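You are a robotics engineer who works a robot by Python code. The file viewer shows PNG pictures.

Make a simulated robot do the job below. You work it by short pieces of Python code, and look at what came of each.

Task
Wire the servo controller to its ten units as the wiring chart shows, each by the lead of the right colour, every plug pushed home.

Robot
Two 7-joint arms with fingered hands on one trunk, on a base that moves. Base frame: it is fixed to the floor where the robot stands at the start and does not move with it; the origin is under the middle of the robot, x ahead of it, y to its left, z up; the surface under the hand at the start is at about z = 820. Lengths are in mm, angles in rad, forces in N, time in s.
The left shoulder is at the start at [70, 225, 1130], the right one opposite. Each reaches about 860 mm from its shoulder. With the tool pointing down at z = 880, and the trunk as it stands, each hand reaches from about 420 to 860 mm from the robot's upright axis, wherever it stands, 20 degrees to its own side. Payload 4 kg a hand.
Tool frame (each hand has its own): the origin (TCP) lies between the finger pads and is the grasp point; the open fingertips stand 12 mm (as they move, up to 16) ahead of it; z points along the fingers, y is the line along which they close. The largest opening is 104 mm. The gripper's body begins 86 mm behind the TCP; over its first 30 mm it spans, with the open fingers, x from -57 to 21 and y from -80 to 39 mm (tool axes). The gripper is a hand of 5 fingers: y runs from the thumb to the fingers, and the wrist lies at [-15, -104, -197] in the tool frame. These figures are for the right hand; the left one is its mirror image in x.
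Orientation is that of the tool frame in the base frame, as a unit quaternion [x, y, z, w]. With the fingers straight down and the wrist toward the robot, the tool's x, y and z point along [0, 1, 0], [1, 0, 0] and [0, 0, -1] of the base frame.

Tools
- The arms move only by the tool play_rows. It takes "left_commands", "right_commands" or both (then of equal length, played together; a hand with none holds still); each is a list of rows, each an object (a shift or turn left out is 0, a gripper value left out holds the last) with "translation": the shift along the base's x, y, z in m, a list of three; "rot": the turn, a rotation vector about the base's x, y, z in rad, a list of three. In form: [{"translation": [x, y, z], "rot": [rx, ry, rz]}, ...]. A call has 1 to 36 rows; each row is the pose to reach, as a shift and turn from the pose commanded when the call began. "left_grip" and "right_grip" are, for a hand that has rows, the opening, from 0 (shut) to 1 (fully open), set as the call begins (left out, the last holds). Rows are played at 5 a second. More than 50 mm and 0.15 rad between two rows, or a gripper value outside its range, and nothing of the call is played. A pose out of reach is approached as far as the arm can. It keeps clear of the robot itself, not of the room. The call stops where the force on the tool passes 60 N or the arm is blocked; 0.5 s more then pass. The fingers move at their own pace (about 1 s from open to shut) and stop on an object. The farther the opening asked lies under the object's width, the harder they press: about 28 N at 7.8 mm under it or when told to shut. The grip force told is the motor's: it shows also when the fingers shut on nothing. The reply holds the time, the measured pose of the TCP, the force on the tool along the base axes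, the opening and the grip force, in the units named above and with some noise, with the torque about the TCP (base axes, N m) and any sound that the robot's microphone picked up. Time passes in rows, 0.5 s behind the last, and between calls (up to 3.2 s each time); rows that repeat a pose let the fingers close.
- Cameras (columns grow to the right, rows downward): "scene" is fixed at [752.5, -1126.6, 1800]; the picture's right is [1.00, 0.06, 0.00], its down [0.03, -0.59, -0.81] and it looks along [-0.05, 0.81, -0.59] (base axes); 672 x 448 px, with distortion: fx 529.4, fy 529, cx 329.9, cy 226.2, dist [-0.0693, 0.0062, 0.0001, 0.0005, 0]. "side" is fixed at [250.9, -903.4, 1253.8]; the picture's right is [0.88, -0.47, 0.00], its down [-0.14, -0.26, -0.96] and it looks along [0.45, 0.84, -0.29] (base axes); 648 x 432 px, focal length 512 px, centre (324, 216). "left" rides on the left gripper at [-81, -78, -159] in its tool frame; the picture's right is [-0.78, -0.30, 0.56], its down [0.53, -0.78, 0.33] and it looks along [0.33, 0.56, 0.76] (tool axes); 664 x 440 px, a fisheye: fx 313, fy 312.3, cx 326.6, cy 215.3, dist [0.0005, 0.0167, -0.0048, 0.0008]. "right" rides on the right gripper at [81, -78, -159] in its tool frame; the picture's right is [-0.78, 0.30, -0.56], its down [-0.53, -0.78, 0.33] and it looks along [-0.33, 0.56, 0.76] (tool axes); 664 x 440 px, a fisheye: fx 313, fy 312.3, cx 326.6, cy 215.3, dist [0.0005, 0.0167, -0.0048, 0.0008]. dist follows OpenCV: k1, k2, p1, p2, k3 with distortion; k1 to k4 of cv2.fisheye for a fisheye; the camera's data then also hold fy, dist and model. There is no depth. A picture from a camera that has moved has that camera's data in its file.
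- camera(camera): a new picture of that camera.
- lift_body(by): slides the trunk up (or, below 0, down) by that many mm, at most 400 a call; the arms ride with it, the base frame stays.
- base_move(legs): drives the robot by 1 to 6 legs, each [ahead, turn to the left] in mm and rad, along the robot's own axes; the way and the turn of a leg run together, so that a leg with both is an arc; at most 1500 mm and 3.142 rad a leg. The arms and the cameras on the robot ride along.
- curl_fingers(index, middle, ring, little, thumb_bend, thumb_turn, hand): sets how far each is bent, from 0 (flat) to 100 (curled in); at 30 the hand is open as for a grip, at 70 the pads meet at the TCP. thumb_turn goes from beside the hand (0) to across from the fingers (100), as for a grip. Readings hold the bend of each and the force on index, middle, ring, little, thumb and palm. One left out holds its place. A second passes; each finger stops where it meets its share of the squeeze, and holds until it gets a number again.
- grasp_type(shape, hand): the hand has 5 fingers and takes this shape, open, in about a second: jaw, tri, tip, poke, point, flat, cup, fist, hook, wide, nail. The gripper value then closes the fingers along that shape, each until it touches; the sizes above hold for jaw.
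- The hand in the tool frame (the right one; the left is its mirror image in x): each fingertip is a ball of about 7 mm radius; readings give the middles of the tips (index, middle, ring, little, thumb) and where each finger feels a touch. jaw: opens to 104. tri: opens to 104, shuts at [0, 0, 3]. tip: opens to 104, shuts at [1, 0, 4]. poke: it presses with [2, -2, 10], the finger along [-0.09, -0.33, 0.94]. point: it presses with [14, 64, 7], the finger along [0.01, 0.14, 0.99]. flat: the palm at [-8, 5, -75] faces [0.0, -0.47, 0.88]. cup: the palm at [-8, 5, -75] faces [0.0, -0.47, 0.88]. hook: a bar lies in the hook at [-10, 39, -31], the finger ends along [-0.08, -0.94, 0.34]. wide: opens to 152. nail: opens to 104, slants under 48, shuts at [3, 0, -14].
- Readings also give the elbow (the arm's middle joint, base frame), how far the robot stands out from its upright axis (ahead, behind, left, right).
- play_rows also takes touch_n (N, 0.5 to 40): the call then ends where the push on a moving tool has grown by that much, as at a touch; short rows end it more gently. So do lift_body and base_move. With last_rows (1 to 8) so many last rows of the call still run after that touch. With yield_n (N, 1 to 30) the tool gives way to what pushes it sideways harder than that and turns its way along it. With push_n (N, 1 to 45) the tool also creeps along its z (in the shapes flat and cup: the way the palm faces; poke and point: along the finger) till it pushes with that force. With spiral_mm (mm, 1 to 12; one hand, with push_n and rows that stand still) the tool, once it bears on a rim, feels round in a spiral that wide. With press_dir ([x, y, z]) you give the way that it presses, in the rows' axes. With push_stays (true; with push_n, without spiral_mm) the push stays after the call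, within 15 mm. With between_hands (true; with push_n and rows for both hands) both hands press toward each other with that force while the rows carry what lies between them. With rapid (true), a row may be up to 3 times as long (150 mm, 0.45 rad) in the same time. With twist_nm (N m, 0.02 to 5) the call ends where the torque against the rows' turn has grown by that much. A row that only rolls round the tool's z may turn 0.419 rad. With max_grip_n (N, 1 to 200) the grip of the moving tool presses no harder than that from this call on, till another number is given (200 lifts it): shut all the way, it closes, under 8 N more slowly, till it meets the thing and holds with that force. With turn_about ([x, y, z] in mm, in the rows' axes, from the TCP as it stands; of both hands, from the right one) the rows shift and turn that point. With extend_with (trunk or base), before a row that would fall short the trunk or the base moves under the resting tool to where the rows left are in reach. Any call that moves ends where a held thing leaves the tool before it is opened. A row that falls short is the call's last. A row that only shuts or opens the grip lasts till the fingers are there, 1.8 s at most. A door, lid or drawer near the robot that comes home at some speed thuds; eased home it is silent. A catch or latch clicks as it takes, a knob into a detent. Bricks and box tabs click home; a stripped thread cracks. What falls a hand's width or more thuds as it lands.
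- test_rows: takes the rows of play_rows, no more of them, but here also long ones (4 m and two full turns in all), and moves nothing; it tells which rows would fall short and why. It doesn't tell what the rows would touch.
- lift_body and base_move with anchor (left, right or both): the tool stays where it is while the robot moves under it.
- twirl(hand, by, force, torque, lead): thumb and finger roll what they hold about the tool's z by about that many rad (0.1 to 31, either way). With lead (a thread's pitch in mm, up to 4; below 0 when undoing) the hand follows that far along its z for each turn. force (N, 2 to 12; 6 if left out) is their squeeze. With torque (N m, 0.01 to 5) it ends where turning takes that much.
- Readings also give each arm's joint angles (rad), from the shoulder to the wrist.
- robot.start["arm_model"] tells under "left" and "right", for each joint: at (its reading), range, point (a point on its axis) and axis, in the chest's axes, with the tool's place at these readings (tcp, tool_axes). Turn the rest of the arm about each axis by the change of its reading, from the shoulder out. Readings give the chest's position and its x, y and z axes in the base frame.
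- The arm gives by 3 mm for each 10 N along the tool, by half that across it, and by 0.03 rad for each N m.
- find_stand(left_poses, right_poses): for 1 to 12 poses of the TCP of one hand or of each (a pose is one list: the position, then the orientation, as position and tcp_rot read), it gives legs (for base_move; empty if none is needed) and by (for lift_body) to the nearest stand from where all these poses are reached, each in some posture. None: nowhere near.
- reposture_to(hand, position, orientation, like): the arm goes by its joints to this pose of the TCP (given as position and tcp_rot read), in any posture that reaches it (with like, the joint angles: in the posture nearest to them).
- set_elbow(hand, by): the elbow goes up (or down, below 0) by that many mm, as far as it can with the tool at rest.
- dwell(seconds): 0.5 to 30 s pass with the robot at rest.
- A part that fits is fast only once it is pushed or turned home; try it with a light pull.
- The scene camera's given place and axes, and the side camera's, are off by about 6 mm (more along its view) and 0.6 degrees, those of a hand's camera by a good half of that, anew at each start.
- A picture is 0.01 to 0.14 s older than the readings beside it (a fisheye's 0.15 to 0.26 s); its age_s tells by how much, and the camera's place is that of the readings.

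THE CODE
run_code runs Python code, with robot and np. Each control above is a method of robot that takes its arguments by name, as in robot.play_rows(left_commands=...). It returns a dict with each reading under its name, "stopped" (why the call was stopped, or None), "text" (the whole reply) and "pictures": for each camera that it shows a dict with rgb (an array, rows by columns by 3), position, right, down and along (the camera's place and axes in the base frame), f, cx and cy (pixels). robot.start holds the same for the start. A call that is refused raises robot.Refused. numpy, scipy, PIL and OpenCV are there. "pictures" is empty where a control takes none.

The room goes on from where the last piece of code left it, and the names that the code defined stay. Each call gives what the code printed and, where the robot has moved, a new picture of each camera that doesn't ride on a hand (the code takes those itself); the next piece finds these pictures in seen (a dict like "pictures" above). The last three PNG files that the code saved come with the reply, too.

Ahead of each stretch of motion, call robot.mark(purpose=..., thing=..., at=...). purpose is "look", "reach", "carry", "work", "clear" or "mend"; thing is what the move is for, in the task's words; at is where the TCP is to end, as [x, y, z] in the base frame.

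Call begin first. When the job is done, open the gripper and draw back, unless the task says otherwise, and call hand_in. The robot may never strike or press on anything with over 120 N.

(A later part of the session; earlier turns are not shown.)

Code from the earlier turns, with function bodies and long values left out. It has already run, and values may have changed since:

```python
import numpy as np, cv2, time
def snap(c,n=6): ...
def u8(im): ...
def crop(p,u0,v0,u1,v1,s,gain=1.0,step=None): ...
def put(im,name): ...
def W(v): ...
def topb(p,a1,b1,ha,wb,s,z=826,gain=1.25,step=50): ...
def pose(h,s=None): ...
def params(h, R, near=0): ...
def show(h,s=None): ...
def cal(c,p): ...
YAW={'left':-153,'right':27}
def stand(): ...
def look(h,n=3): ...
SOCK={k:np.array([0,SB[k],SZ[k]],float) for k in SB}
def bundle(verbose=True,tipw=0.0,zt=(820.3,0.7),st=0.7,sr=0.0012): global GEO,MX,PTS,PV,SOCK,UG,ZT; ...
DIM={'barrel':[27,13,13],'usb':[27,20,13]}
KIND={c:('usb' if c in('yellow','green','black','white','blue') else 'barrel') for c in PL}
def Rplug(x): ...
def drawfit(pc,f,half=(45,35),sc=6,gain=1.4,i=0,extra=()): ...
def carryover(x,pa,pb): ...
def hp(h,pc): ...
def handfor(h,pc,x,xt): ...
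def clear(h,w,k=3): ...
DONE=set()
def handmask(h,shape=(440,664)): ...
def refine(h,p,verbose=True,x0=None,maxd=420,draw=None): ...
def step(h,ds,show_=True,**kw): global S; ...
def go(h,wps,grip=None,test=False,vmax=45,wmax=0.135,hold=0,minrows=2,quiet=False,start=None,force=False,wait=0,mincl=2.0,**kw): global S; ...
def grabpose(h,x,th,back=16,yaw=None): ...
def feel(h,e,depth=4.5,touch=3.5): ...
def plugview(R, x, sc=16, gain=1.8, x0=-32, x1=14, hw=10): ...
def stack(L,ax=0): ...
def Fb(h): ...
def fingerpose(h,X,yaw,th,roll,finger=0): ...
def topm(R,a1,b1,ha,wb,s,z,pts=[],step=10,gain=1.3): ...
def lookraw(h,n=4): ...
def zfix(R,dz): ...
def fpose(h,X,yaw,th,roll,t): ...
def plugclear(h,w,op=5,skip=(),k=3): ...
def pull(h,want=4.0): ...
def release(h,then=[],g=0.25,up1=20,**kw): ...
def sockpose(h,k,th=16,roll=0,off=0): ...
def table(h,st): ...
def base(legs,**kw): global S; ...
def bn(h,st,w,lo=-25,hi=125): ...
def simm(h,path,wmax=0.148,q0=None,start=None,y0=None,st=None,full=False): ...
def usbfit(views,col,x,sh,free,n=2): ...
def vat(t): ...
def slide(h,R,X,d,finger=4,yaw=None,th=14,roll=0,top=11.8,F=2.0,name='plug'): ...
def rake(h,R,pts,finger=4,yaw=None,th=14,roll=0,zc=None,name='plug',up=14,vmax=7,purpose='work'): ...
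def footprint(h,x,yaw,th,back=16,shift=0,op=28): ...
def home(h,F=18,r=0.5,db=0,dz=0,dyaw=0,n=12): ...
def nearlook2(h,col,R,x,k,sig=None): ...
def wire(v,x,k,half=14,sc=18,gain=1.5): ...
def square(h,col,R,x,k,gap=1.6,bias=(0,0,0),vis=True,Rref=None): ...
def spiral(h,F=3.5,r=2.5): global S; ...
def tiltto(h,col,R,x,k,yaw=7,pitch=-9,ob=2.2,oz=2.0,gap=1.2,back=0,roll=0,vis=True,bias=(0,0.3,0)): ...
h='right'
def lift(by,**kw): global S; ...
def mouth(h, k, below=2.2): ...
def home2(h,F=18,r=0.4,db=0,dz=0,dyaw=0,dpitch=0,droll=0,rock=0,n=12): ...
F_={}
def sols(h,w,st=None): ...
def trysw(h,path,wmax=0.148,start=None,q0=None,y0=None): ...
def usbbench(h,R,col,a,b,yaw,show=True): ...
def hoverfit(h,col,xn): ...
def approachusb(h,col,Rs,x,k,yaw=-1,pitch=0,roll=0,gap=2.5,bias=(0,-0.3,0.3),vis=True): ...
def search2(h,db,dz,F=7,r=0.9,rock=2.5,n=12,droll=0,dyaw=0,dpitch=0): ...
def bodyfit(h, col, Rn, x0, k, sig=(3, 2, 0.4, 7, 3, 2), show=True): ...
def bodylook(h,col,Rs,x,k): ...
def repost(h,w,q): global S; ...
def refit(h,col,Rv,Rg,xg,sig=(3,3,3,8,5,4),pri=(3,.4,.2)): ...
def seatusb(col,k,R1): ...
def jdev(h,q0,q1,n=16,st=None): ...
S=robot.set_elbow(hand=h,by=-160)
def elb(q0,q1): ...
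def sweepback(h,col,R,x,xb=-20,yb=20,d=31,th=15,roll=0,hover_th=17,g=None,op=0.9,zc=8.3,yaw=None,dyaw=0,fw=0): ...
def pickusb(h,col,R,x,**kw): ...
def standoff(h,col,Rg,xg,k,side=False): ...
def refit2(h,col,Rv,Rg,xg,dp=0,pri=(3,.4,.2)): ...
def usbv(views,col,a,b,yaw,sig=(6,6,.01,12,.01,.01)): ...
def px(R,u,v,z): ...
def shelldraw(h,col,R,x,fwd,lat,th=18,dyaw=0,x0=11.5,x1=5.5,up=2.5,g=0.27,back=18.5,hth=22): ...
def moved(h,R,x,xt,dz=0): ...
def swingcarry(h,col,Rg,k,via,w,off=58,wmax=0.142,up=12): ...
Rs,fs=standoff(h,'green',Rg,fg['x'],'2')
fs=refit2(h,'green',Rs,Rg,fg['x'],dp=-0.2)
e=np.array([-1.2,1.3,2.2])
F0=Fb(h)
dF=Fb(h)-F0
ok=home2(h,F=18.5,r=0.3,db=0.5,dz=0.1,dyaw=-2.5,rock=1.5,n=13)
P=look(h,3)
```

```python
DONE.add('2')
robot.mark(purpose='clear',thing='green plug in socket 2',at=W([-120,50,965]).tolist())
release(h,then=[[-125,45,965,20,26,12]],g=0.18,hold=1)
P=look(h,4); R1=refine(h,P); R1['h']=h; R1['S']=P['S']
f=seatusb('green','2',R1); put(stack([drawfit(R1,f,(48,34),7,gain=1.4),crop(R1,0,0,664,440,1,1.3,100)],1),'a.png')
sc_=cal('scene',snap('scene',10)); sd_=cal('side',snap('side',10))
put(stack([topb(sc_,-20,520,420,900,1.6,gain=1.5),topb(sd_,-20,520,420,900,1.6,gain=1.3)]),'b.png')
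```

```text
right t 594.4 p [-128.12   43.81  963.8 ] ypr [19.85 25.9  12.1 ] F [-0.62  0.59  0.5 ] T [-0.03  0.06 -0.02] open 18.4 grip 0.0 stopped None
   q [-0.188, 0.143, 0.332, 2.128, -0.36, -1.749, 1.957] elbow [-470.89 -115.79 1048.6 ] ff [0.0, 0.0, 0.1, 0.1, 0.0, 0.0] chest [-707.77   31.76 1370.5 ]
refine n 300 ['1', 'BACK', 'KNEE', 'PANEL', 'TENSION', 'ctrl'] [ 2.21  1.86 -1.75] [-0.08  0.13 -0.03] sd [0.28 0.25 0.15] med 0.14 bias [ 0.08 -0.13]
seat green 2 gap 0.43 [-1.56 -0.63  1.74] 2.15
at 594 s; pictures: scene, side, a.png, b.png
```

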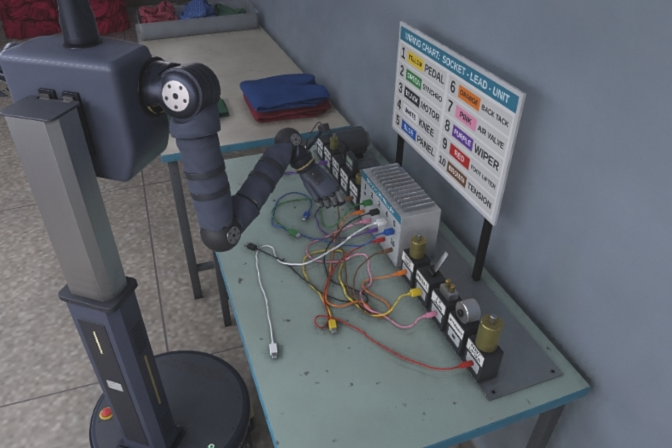

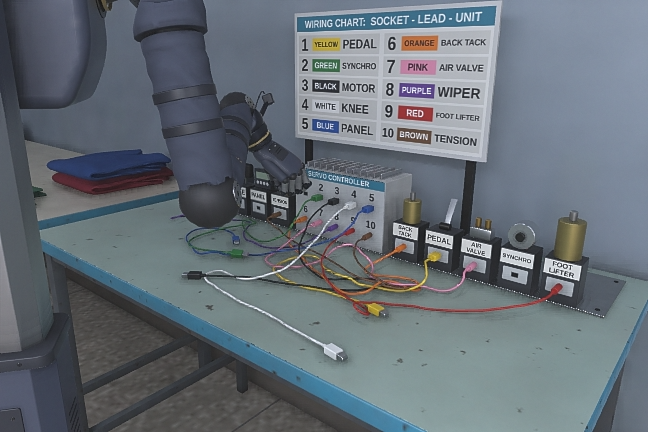

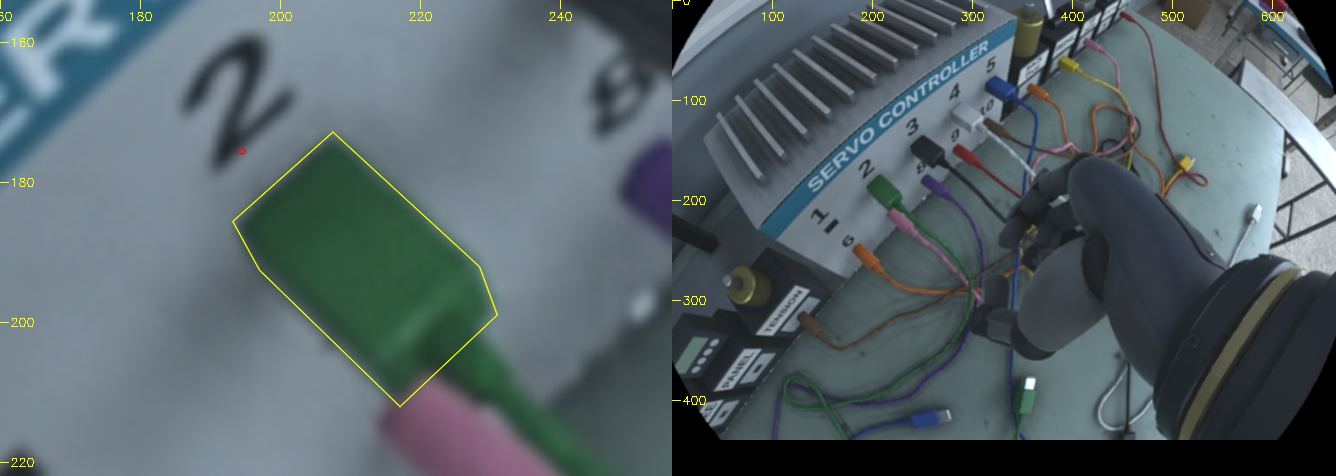

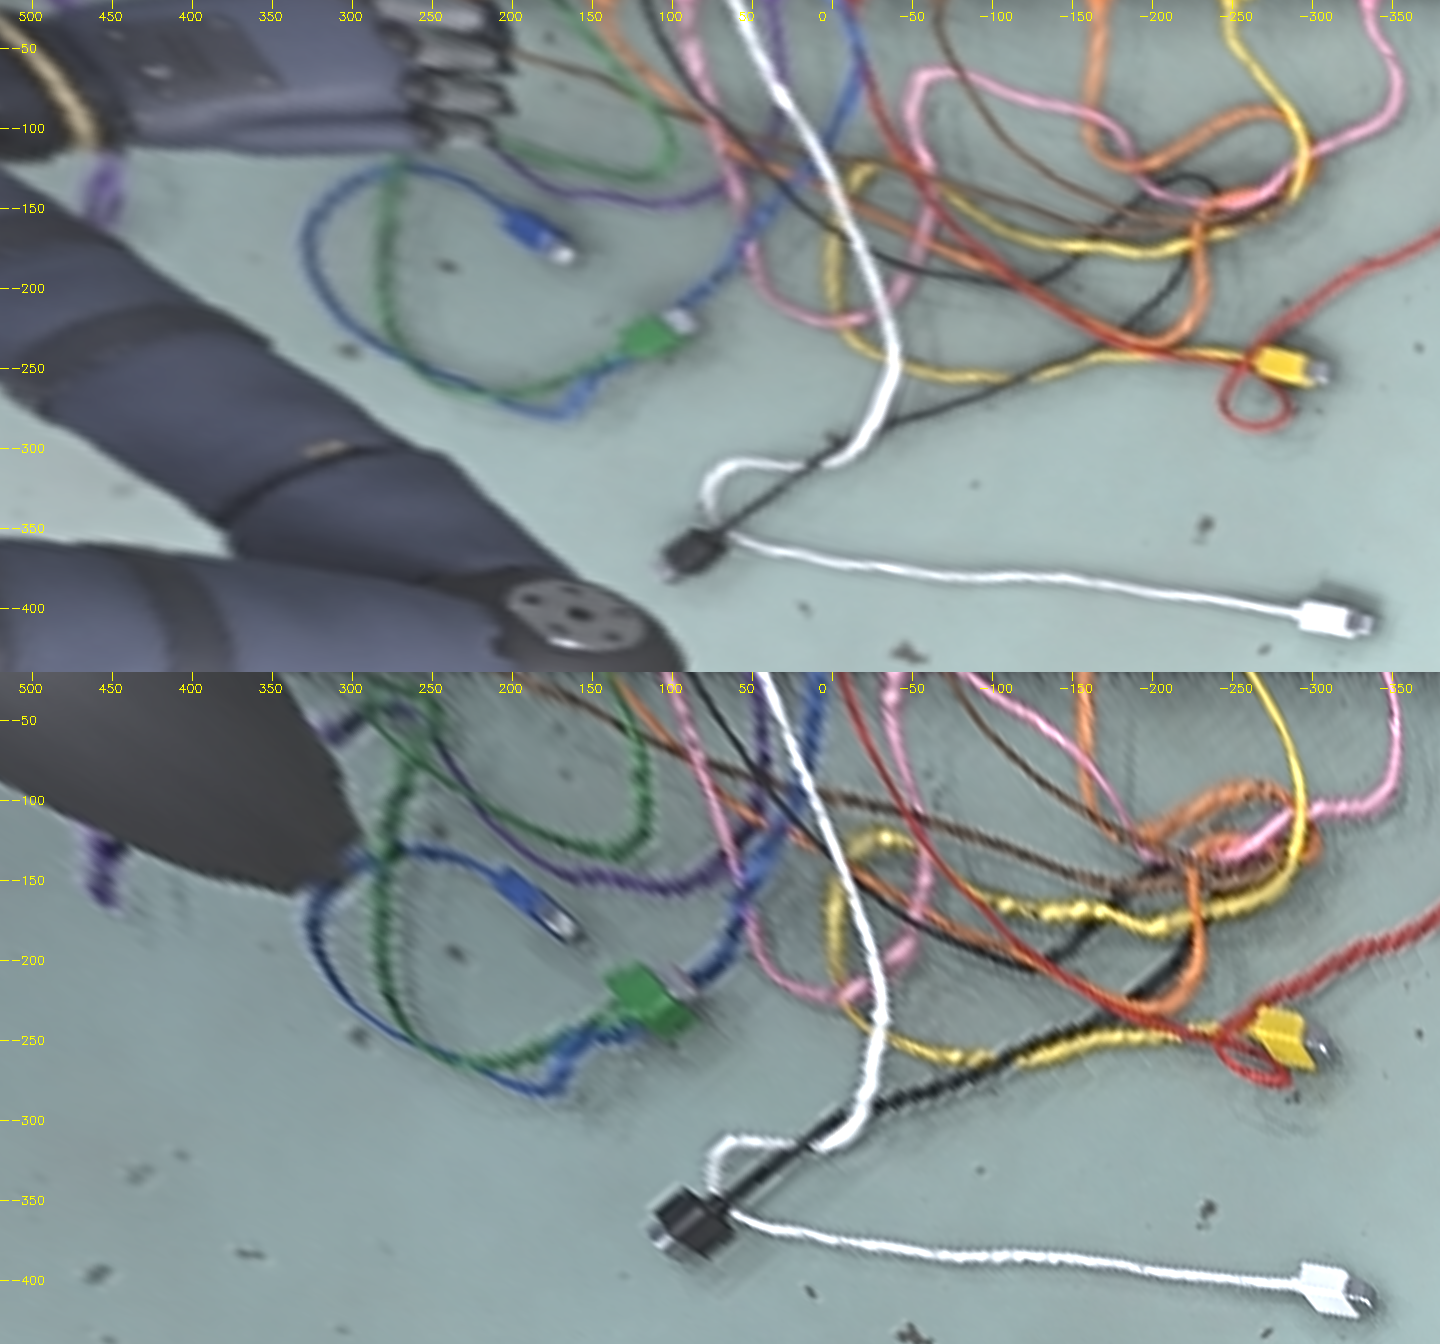

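```python
m1=handmask(h)
b1=usbv([(R1,m1),(sc_,None)][:1],'blue',-178,176,238); 
st=stand(); xb=b1['x']
T_={'B1':grabpose(h,xb+[-20,12,0,-10,0,0],22),'PANEL':sockpose(h,'PANEL',22),'PANoff':sockpose(h,'PANEL',22,off=58),'G':grabpose(h,np.array([-228,103,825.6,290,0,0]),18),'G2':grabpose(h,np.array([-290,110,825.6,250,0,0]),22),'1':sockpose(h,'1',22),'1off':sockpose(h,'1',22,off=58),'Y2':grabpose(h,F_['Y2'],20),'SYN':sockpose(h,'SYNCHRO',22),'W2':grabpose(h,F_['W2'],22)}
print('        '+' '.join('%6s'%k for k in T_))
for hd in (62,66,70,74):
  for z in (1320,1345,1370): print(hd,z,' '.join('%6.2f'%bn(h,(st[0],st[1],hd,z),w_,lo=-25) for w_ in T_.values()))
put(np.hstack([topm(R1,-20,330,270,270,3,ZT+5),crop(R1,80,340,400,440,3,1.6).repeat(1,0)[:300].__array__() if False else topb(sd_,-20,330,270,270,3,gain=1.4)]),'a.png')
```

```text
blue [-175.98  173.63  825.57  243.98    0.      0.  ] 3.56
            B1  PANEL PANoff      G     G2      1   1off     Y2    SYN     W2
62 1320   0.70   0.34   0.31   0.67   0.85   0.36   0.27   0.21   0.88   0.35
62 1345   0.64   0.13   0.35   0.69   0.86   0.38   0.29   0.26   0.70   0.36
62 1370   0.39  -0.09   0.38   0.70   0.85   0.40   0.32   0.33   0.46   0.39
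66 1320   0.71   0.43   0.33   0.68   0.88   0.37   0.28   0.20   0.77   0.32
66 1345   0.71   0.32   0.35   0.74   0.89   0.40   0.30   0.26   0.57   0.32
66 1370   0.51   0.10   0.40   0.76   0.89   0.42   0.32   0.31   0.34   0.37
70 1320   0.72   0.43   0.34   0.74   0.88   0.39   0.29   0.17   0.64   0.27
70 1345   0.72   0.48   0.37   0.75   0.89   0.42   0.33   0.23   0.42   0.30
70 1370   0.62   0.27   0.40   0.77   0.90   0.44   0.32   0.29   0.20   0.33
74 1320   0.74   0.43   0.35   0.74   0.88   0.42   0.31   0.17   0.47   0.24
74 1345   0.74   0.48   0.39   0.75   0.88   0.44   0.33   0.22   0.26   0.28
74 1370   0.70   0.43   0.41   0.77   0.89   0.46   0.35   0.28   0.04   0.30
at 594 s; pictures: a.png
```

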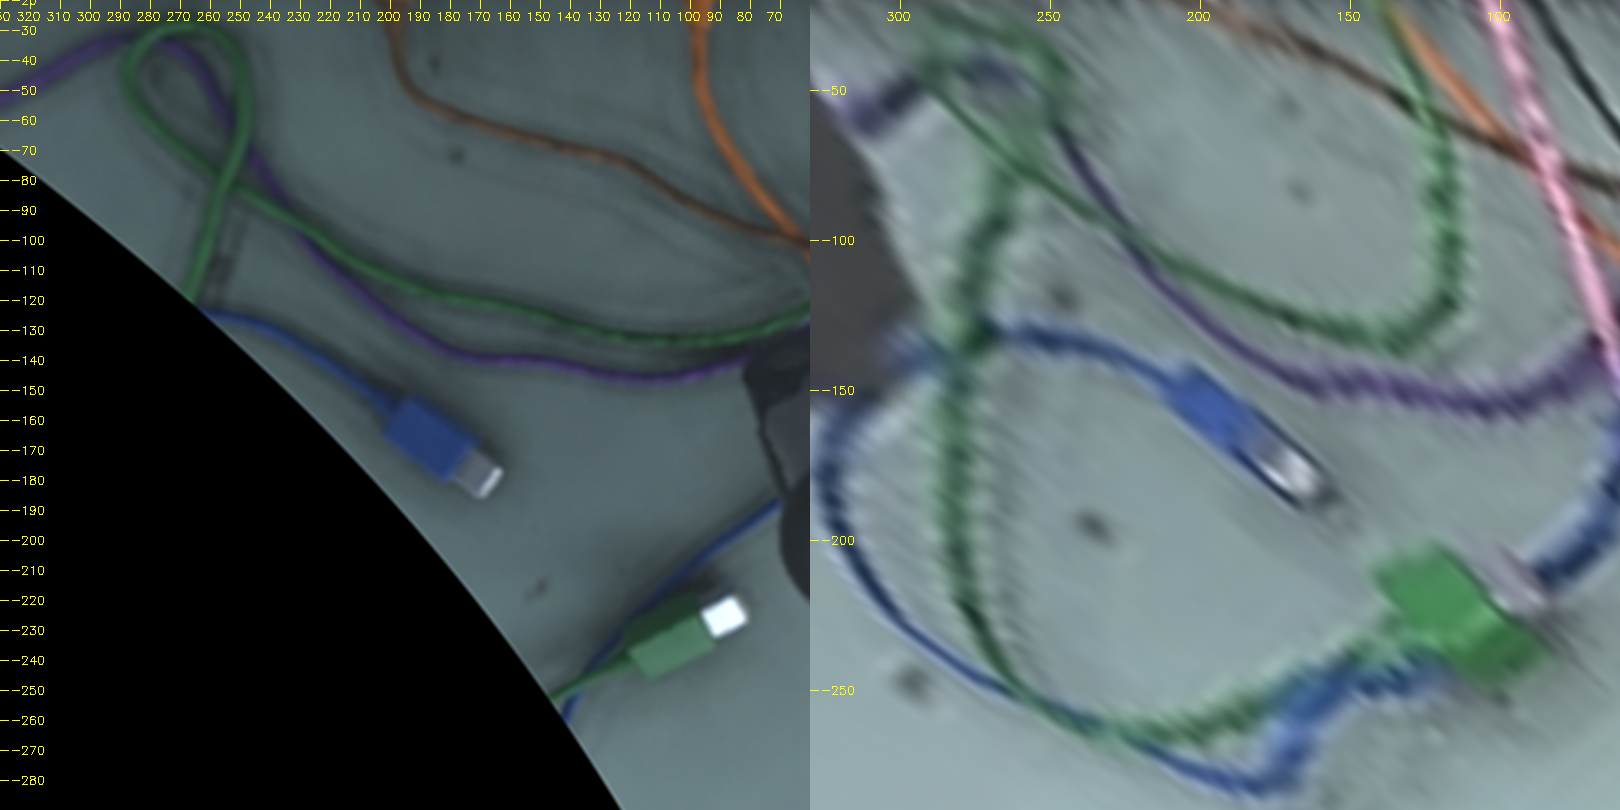

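```python
xb=np.array([-177,174.5,825.57,240,0,0.])
hov=fpose(h,np.r_[xb[:2]+(Rplug(xb)@[-14,17.5,0])[:2],ZT+9.5+30],238,15,12,[0,54,4.2]); print(hov,clear(h,hov-[0,0,32,0,0,0]))
robot.mark(purpose='reach',thing='blue plug',at=W(hov[:3]-[0,0,30]).tolist())
base([[0,np.radians(68-stand()[2])]])
h25=hov+[0,0,25,0,0,0]
for via in ([[-190,200,965,90,22,20],[-185,185,945,160,19,18]],):
    o,Pm=trysw(h,via+[h25],wmax=0.142)
```

```text
[-110.19  151.25  874.07  238.     15.     12.  ] [(19.4, 'flange', 'TENSIONtop'), (23.2, 'wrist', 'ctrl'), (25.6, 'flange', 'ctrl')]
stand [-708.2   32.    67.9 1370.5] None
right t 596.1 p [-152.73  192.42  964.  ] ypr [34.71 26.01 11.97] F [-0.8  -0.86  0.2 ] T [-0.01  0.    0.01] open 18.4 grip 0.0 stopped None
   q [-0.188, 0.143, 0.332, 2.128, -0.361, -1.751, 1.955] elbow [-440.21  -50.16 1047.2 ] ff [0.1, 0.0, 0.1, 0.0, 0.0, 0.1] chest [-708.23   31.95 1370.5 ]
28 [0.63 0.55 2.09 0.29 1.38 0.28 1.08] err 0 end [ 0.07  0.98 -0.13  1.21  1.45 -1.59 -1.57] clr (40.0, 'flange', 'ctrl') dq 0.16 every row is in reach
at 596 s; pictures: scene, side
```

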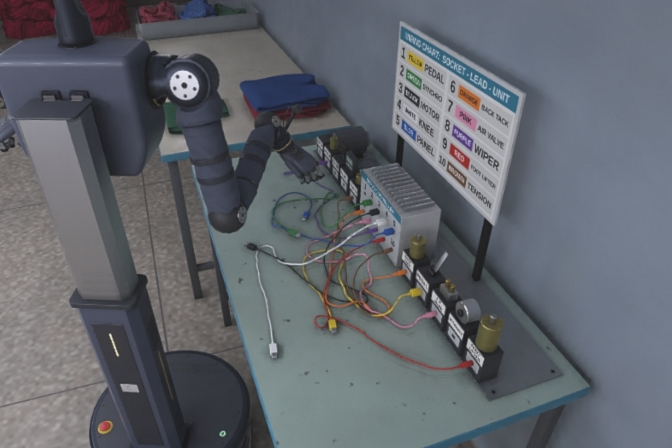

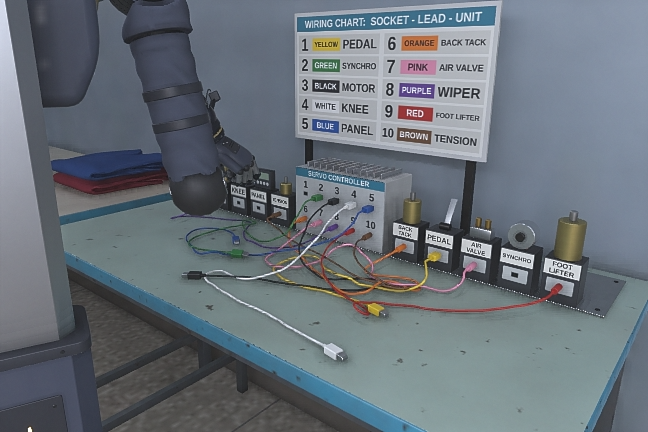

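```python
Rb=zfix(lookraw(h),-2.3)
tT=[-0.3,-39.2,-3.6]
hov=fpose(h,np.r_[xb[:2]+(Rplug(xb)@[-15,18.5,0])[:2],ZT+11+28],237,15,0,tT); print(hov,clear(h,hov-[0,0,30,0,0,0]))
go(h,[[-190,200,965,90,22,20],[-200,200,940,165,19,16],hov+[0,0,25,0,0,0]],grip=0.6,wmax=0.142)
lift(-25)
R=zfix(lookraw(h),-2.3); fb=usbbench(h,R,'blue',-177,174.5,240)
put(stack([np.hstack([drawfit(R,fb,(60,40),5,gain=1.5),fb['V'][0].pic(4,1.5)[:400]]) if False else drawfit(R,fb,(60,40),5,gain=1.5),np.hstack([topm(R,-100,280,200,220,2.2,ZT+6),cv2.resize(crop(R,0,0,664,440,1,1.3,100),(664,440))])]),'a.png')
```

```text
[-187.02  198.57  854.97  237.     15.      0.  ] [(38.1, 'wrist', 'TENSIONtop'), (44.1, 'wrist', 'ctrl'), (47.4, 'wrist', 'PANELtop')]
right t 602.0 p [-184.55  198.32  879.  ] ypr [-122.91   15.02   -0.17] F [-0.22 -0.01 -0.6 ] T [0.02 0.04 0.01] open 62.5 grip 0.1 stopped None
   q [0.077, 0.876, -0.171, 1.239, 1.576, -1.55, -1.545] elbow [-231.05  -51.57 1160.2 ] ff [0.0, 0.0, 0.1, 0.1, 0.1, 0.1] chest [-708.17   31.6  1370.1 ]
right t 603.0 p [-184.66  199.35  855.7 ] ypr [-122.99   15.1    -0.07] F [ 0.01  0.54 -0.1 ] T [ 0.01 -0.    0.03] open 62.5 grip 0.0 stopped None
   q [0.073, 0.881, -0.175, 1.244, 1.581, -1.545, -1.539] elbow [-226.39  -46.48 1134.1 ] ff [0.1, 0.0, 0.0, 0.1, 0.1, 0.0] chest [-708.5    30.55 1345.9 ]
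blue [-175.55  173.1   825.57  233.17] 3.73 1530
at 603 s; pictures: scene, side, a.png
```

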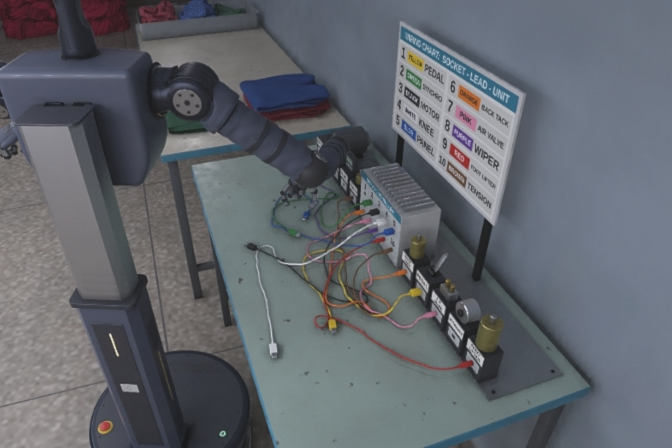

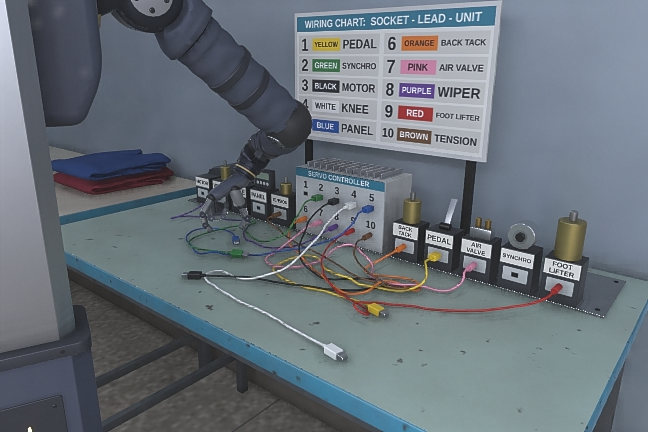

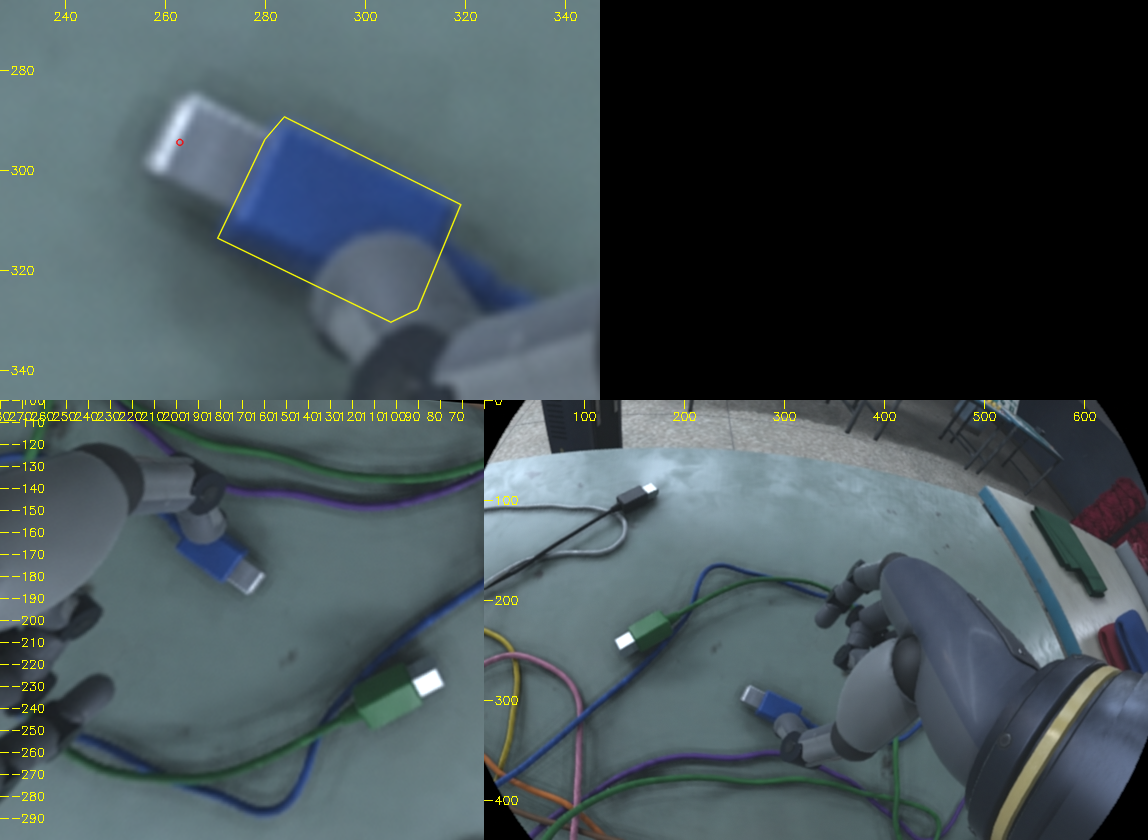

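```python
def thumbpush(h,col,R,x,xb=-15,yb=17.8,d=29,fw=2,dyaw=-10,hover_th=20,g=0.27,zc=10.3,yaw=None,roll=0,th=15):
    Rp=Rplug(x); g0=x[:3]+Rp@[xb,yb,0]; g0[2]=ZT+zc; yaw=x[3] if yaw is None else yaw; kind=KIND[col]
    wa=fingerpose(h,g0,yaw,th,roll,4); dv=Rp@[fw,-d,0]
    robot.mark(purpose='work',thing='push the %s plug clear of the cords'%col,at=W(wa[:3]+dv).tolist())
    go(h,[wa+[0,0,14,0,0,0],wa],start=hp(h,R),vmax=9,touch_n=3,quiet=True)
    if S['stopped']: show(h); print(S.get(h+'_touch')); raise RuntimeError('touched on the way down')
    p,Rt=pose(h); e=params(h,Rt,YAW[h]); go(h,[np.r_[p+dv,e]],vmax=9,quiet=True); show(h)
    xn=np.array(x,float); c=x[:3]+Rp@[xb,yb-d-8.3-DIM[kind][1]/2,0]; xn[3]+=dyaw; xn[:3]=c-Rplug(xn)@[xb,0,0]; w=grabpose(h,xn,hover_th,17); p=pose(h)[0]
    robot.mark(purpose='reach',thing=col+' plug',at=W(w[:3]).tolist())
    go(h,[np.r_[p+Rp@[0,6,0]+[0,0,14],e],w+[0,0,30,0,0,0]],vmax=16,quiet=True,grip=g,hold=3)
    return hoverfit(h,col,xn)
```

```text
at 603 s; pictures: none, as the robot has not moved
```

```python
def thumbpush(h,col,R,x,xb=-15,yb=17.8,d=29,fw=2,dyaw=-10,hover_th=20,g=0.27,zc=10.3,yaw=None,roll=0,th=15):
    Rp=Rplug(x); g0=x[:3]+Rp@[xb,yb,0]; g0[2]=ZT+zc; yaw=x[3] if yaw is None else yaw; kind=KIND[col]
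    wa=fingerpose(h,g0,yaw,th,roll,4); dv=Rp@[fw,-d,0]
    robot.mark(purpose='work',thing='push the %s plug clear of the cords'%col,at=W(wa[:3]+dv).tolist())
    go(h,[wa+[0,0,14,0,0,0],wa],start=hp(h,R),vmax=9,touch_n=3,quiet=True)
    if S['stopped']: show(h); print(S.get(h+'_touch')); raise RuntimeError('touched on the way down')
    p,Rt=pose(h); e=params(h,Rt,YAW[h]); go(h,[np.r_[p+dv*.9,e],np.r_[p+dv+[0,0,0.5],e],np.r_[p+dv+Rp@[0,3,0]+[0,0,5],e],np.r_[p+dv+Rp@[0,9,0]+[0,0,16],e]],vmax=8,quiet=True); show(h)
    xn=np.array(x,float); c=x[:3]+Rp@[xb,yb-d-8.3-DIM[kind][1]/2,0]; xn[3]+=dyaw; xn[:3]=c-Rplug(xn)@[xb,0,0]; w=grabpose(h,xn,hover_th,17)
    robot.mark(purpose='reach',thing=col+' plug',at=W(w[:3]).tolist())
    go(h,[w+[0,0,30,0,0,0]],vmax=14,quiet=True,grip=g,hold=3)
    return hoverfit(h,col,xn)
R,f=thumbpush(h,'blue',R,fb['x'],d=30)
put(topm(R,-100,280,200,220,3,ZT+6),'b.png')
```

```text
right t 606.5 p [-202.14  209.37  841.6 ] ypr [-126.86   14.93    0.43] F [ 1.34 -0.68  0.1 ] T [ 0.02  0.   -0.01] open 62.5 grip 0.1 stopped None
   q [0.051, 0.845, -0.171, 1.278, 1.555, -1.478, -1.464] elbow [-236.19  -49.6  1125.3 ] ff [0.0, 0.0, 0.0, 0.1, 0.1, 0.0] chest [-708.31   31.01 1345.9 ]
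blue [-194.28  185.52  825.57  224.93] 0.31 35
blue [-192.8   186.84  825.57  224.47] 3.4 1249
blue [-198.53  195.15  825.57  208.97] 4.49 1458
at 608 s; pictures: scene, side, a.png, b.png
```

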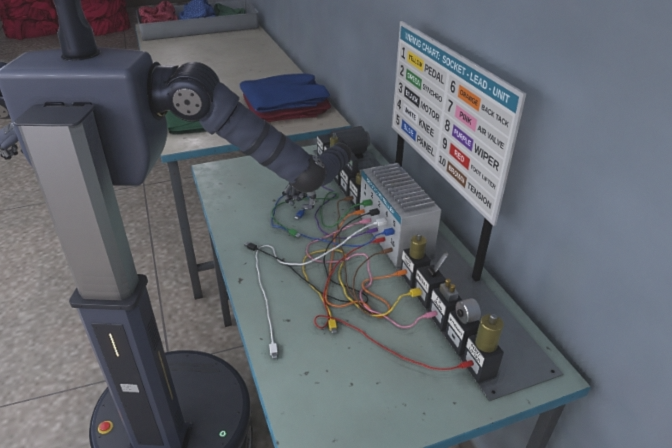

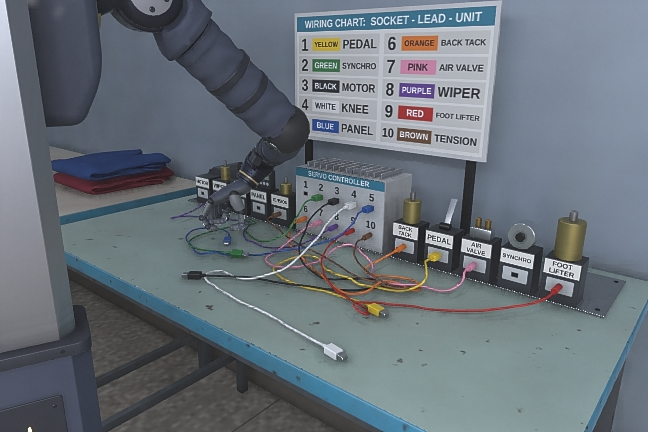

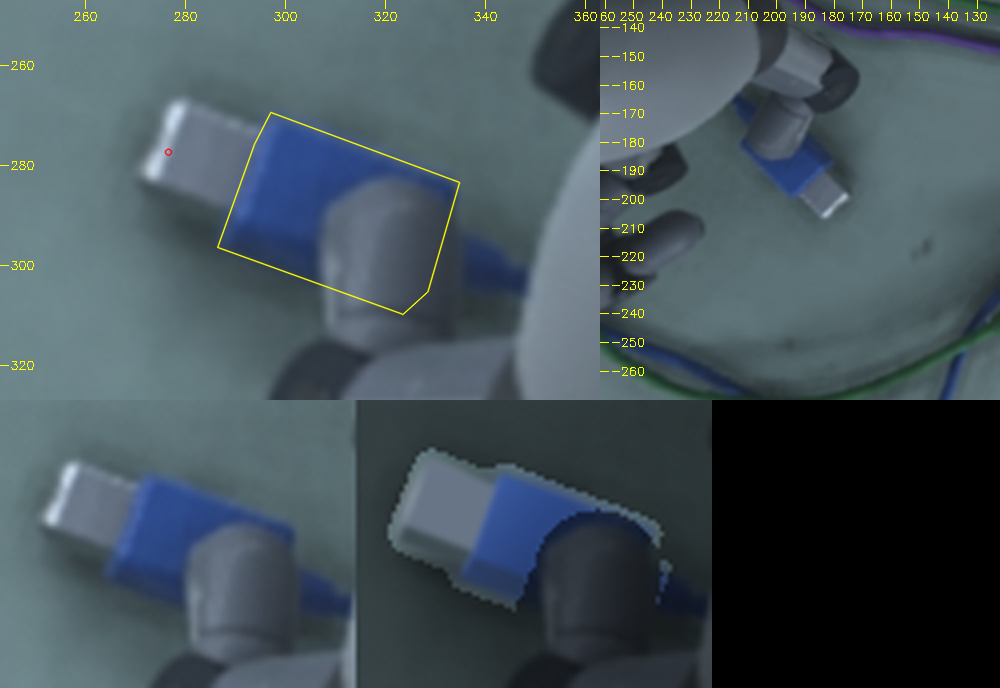

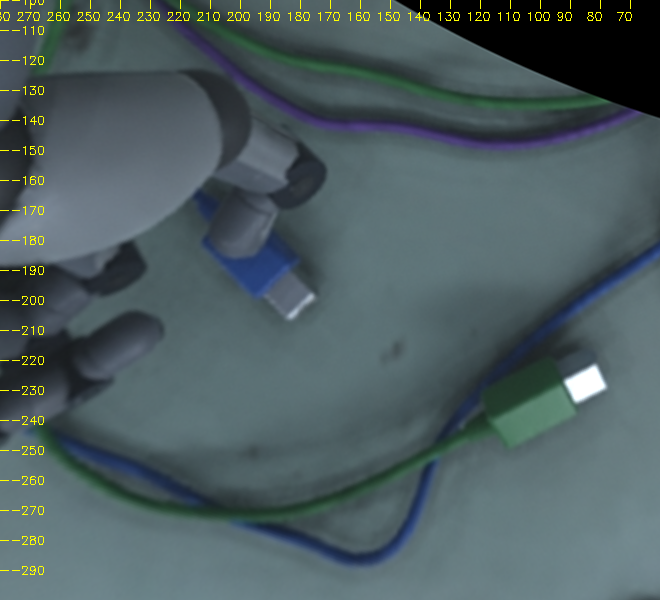

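```python
x=f['x'].copy(); x[:2]=[-193.3,186.3]
Rg,fg=pickusb(h,'blue',R,x,th=21,back=18,shift=-2.5)
sk=SOCK['PANEL']
w=handfor(h,Rg,fg['x'],[sk[0]-58,sk[1],sk[2],0,0,0]); print(w,clear(h,w+[57,0,0,0,0,0]),plugclear(h,w+[57,0,0,0,0,0],10),YAW)
w0=np.r_[pose(h)[0]+[0,0,14],params(h,pose(h)[1],YAW[h])]
for via in ([[-180,215,875,195,21,6],[-170,245,915,130,22,14],[-140,265,915,60,23,14],[-105,270,875,15,22,5]],):
    o,Pm=trysw(h,[w0]+via+[w],wmax=0.142)
sols(h,w)
```

```text
grab [-184.76  199.87  814.06  224.47   21.      0.  ] [(16.8, 'wrist', 'TENSIONtop'), (25.1, 'wrist', 'ctrl')]
   >> stopped in row 10 (right hand): the force on the tool changed by as much as was asked; the commanded pose now lies on the row's line, as far along as the tool got
   at [-183.45  202.2   814.3 ] tips [2.0, 21.5, -14.1] [1.8, -22.0, -15.6] [None, None, None, None, [-2.2, -23.6, -7.0]]
right t 613.6 p [-183.53  202.02  814.3 ] ypr [-135.58   20.65   -0.2 ] F [ 0.09 -0.04  3.7 ] T [ 0.03 -0.01  0.01] open 10.6 grip 27.8 stopped None
   q [0.129, 0.792, -0.18, 1.03, 1.567, -1.492, -1.482] elbow [-237.94  -28.11 1117.6 ] ff [25.5, 0.1, 0.1, 0.1, 25.4, 0.0] chest [-708.87   30.7  1345.9 ]
   tips [3.0, 11.7, -13.5] [2.8, -15.0, -14.5] [[-1.3, 6.8, -7.9], None, None, None, [1.0, -10.0, -9.5]]
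held [-195.73  187.83  825.57  221.15   -0.     -0.  ] 0.16 24 dz -1.9 pinch in plug [-18.22   0.8    2.  ]
photo [-195.58  187.72  825.57  223.28   -0.     -0.  ] 3.38 pinch in plug [-18.14   1.3    2.  ]
photo [-195.39  187.81  825.57  223.44    0.      0.  ] 3.35 pinch in plug [-17.94   1.28   2.  ]
[-79.04 270.24 845.19   0.91  20.63  -0.09] [(12.4, 'thIP', 'PANEL'), (12.6, 'tipT', 'PANEL'), (13.5, 'thIP', 'KNEE')] [(39.1, 'iPIP', 'TENSION'), (39.8, 'iDIP', 'TENSION'), (52.6, 'mid', 'TENSION')] {'left': np.float64(96.02847730553489), 'right': np.float64(224.38333159686385)}
31 [0.75 0.56 2.28 0.53 1.26 0.18 0.5 ] err 0 end [ 0.45  0.17  0.24  1.04 -0.62 -1.81  2.51] clr (27.0, 'wrist', 'ctrl') dq 0.19 every row is in reach
  sw -120 [ 1.27 -0.12  2.26  1.04 -2.66 -0.88  2.57] 0.21 1238
  sw -100 [ 1.13 -0.21  1.92  1.04 -2.25 -0.99  2.4 ] 0.2 1199
  sw -80 [ 0.96 -0.24  1.58  1.04 -1.91 -1.15  2.3 ] 0.16 1159
  sw -60 [ 0.79 -0.21  1.24  1.04 -1.59 -1.33  2.26] 0.19 1120
  sw -40 [ 0.64 -0.13  0.9   1.04 -1.3  -1.5   2.29] 0.27 1089
  sw -20 [ 0.53 -0.01  0.59  1.04 -1.   -1.66  2.36] 0.34 1069
  sw 0 [ 0.45  0.15  0.29  1.04 -0.68 -1.8   2.48] 0.21 1062
  sw 20 [ 0.43  0.31 -0.01  1.04 -0.33 -1.88  2.64] 0.13 1069
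  sw 40 [ 0.46  0.48 -0.33  1.04  0.03 -1.91  2.83] 0.1 1089
  sw 120 [ 1.17  0.73 -2.02  1.04  1.34 -1.48 -2.94] 0.06 1238
  sw 140 [ 1.34  0.63 -2.43  1.04  1.64 -1.3  -2.92] 0.08 1269
at 614 s; pictures: scene, side, a.png
```

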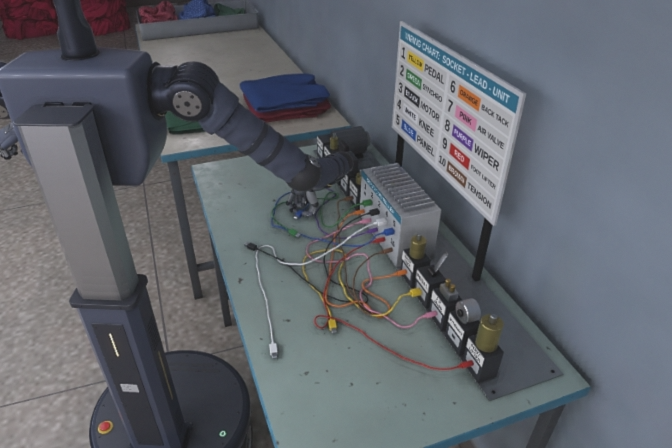

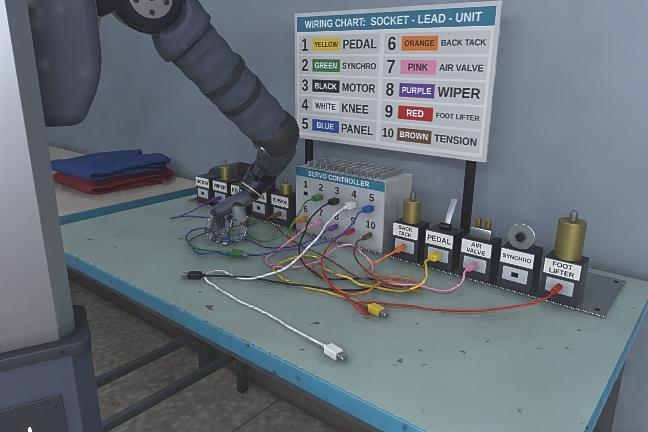

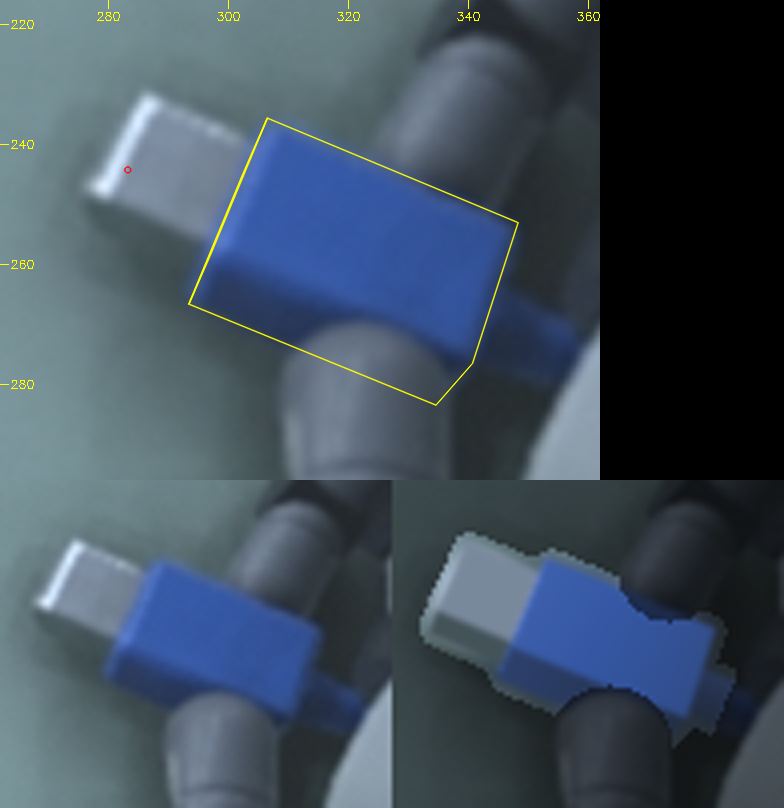

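```python
via=[[-200,225,872,198,21,4],[-190,262,900,130,22,12],[-150,272,905,60,23,14],[-108,272,872,15,22,5]]
o,Pm=trysw(h,[w0]+via+[w],wmax=0.142)
swingcarry(h,'blue',Rg,'PANEL',via,w)
Rs,fs=standoff(h,'blue',Rg,fg['x'],'PANEL')
```

```text
31 [0.79 0.48 2.24 0.53 1.26 0.22 0.54] err 0 end [ 0.46  0.12  0.33  1.04 -0.72 -1.78  2.46] clr (27.1, 'wrist', 'ctrl') dq 0.19 every row is in reach
31
right t 620.3 p [-78.26 272.17 844.6 ] ypr [ 0.93 20.7  -0.15] F [-0.45  0.73  0.  ] T [ 0.01 -0.04  0.  ] open 10.3 grip 12.6 stopped None
   q [0.449, 0.175, 0.23, 1.037, -0.616, -1.819, 2.508] elbow [-355.64  135.35 1060.9 ] ff [13.2, 0.1, 0.0, 0.1, 13.1, 0.1] chest [-708.39   30.82 1345.6 ]
swivel 5
refine n 251 ['1', 'KNEE', 'PANEL', 'TENSION', 'WIPER', 'ctrl'] [ 2.24  0.07 -2.32] [-0.03 -0.05  0.01] sd [0.16 0.2  0.17] med 0.11 bias [-0.14  0.07]
rigid [-60.44 273.53 856.06   0.01   0.1   -0.12] 
photo [-60.22 272.5  854.27  -5.07  -4.43   0.76] sd [0.05 0.1  0.18 0.27 0.46 0.44] 2.25 pinch in plug [-18.44   0.7    2.17] was [-17.94   1.28   2.  ]
sock [ -5.34 270.6  857.31] tips [3.0, 11.7, -13.5] [2.8, -15.0, -14.2] [[-0.3, 7.2, -9.4], None, None, None, [0.3, -9.9, -11.9]]
at 620 s; pictures: scene, side, a.png, b.png
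```

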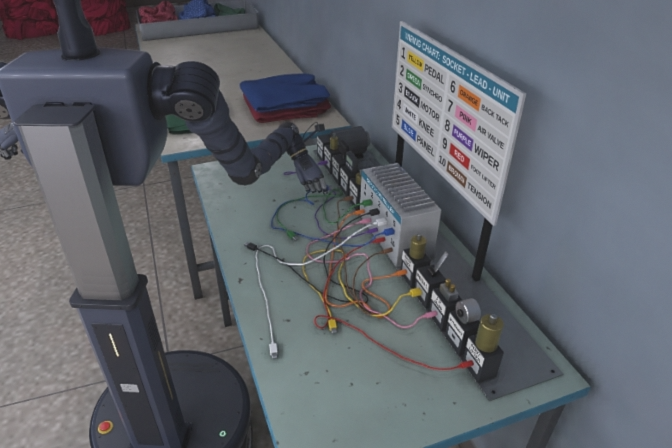

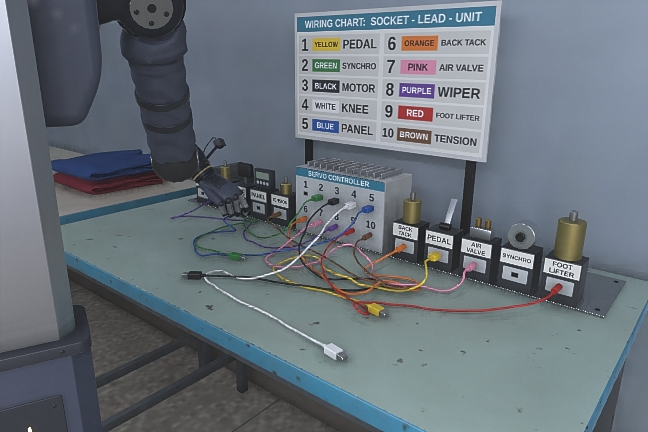

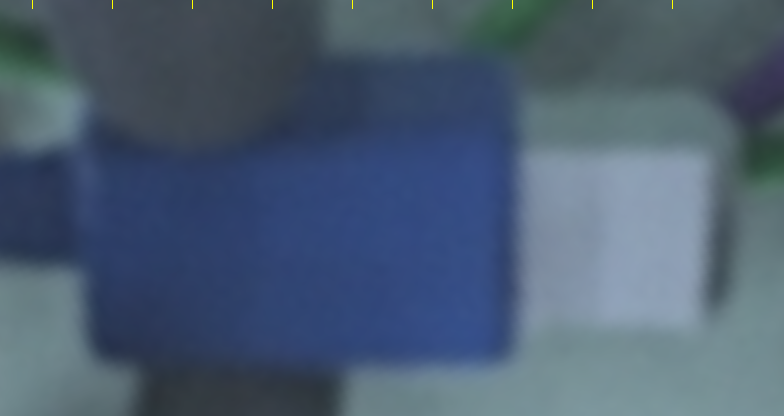

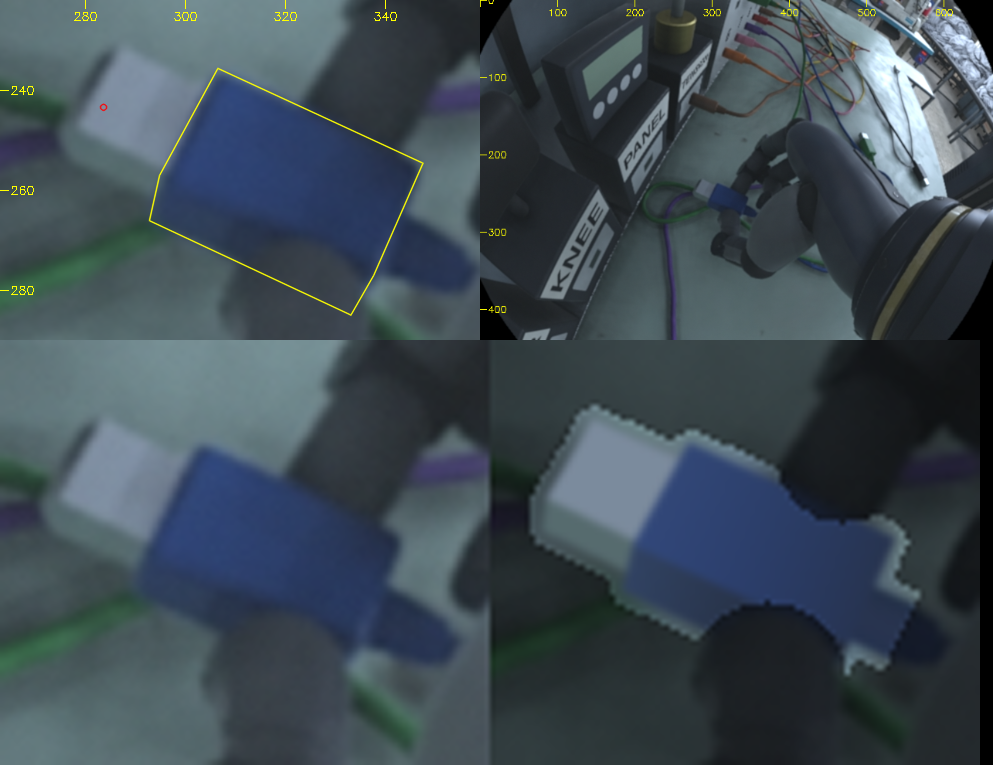

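```python
x0=carryover(fg['x'],Rg,Rs)
fz=refit2(h,'blue',Rs,Rg,fg['x'],dp=0)
A=plugview(Rg,fg['x'],sc=20,hw=12,x1=16,gain=1.0)[0].astype(float); B=plugview(Rs,fz['x'],sc=20,hw=12,x1=16,gain=1.0)[0].astype(float)
def blu(I): return (I[...,2]-I[...,1]*0.5-I[...,0]*0.5)/(I.sum(2)/3+8)
bA,bB=blu(A),blu(B)
def show2(b): return u8(np.repeat((np.clip(b/np.percentile(b,97),0,1)*255)[...,None],3,2))
ov=np.stack([np.clip(bA/np.percentile(bA,97),0,1),np.clip(bB/np.percentile(bB,97),0,1),np.clip(bB/np.percentile(bB,97),0,1)],2)*255
put(stack([np.hstack([u8(A*1.4),u8(B*2.4)]),np.hstack([show2(bA),show2(bB)])]),'a.png')
def frontedge(b):
    out=[]
    for y in (-8.5,-7,-5.5,-4,-2,0,2,4,6,8):
        r=b[int((12+y)*20)-5:int((12+y)*20)+5].mean(0); seg=r[int(27*20):int(37*20)]; lv=(seg[:30].mean()+seg[-30:].mean())/2; i=np.where(seg<lv)[0]; out.append(round(i[0]/20-5,2) if len(i) else None)
    return out
print(frontedge(bA)); print(frontedge(bB))
```

```text
photo [-59.8  273.06 855.62  -3.05   0.1   -0.12] 2.32 pinch in plug [-18.57   0.73   2.29]
[np.float64(0.9), np.float64(1.1), np.float64(0.8), np.float64(0.7), np.float64(0.4), np.float64(0.3), np.float64(0.15), np.float64(0.15), np.float64(0.1), np.float64(0.1)]
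[np.float64(-0.3), np.float64(-0.15), np.float64(-0.2), np.float64(-0.2), np.float64(-0.3), np.float64(-0.25), np.float64(-0.35), np.float64(-0.4), np.float64(-0.45), np.float64(-0.5)]
at 620 s; pictures: a.png
```

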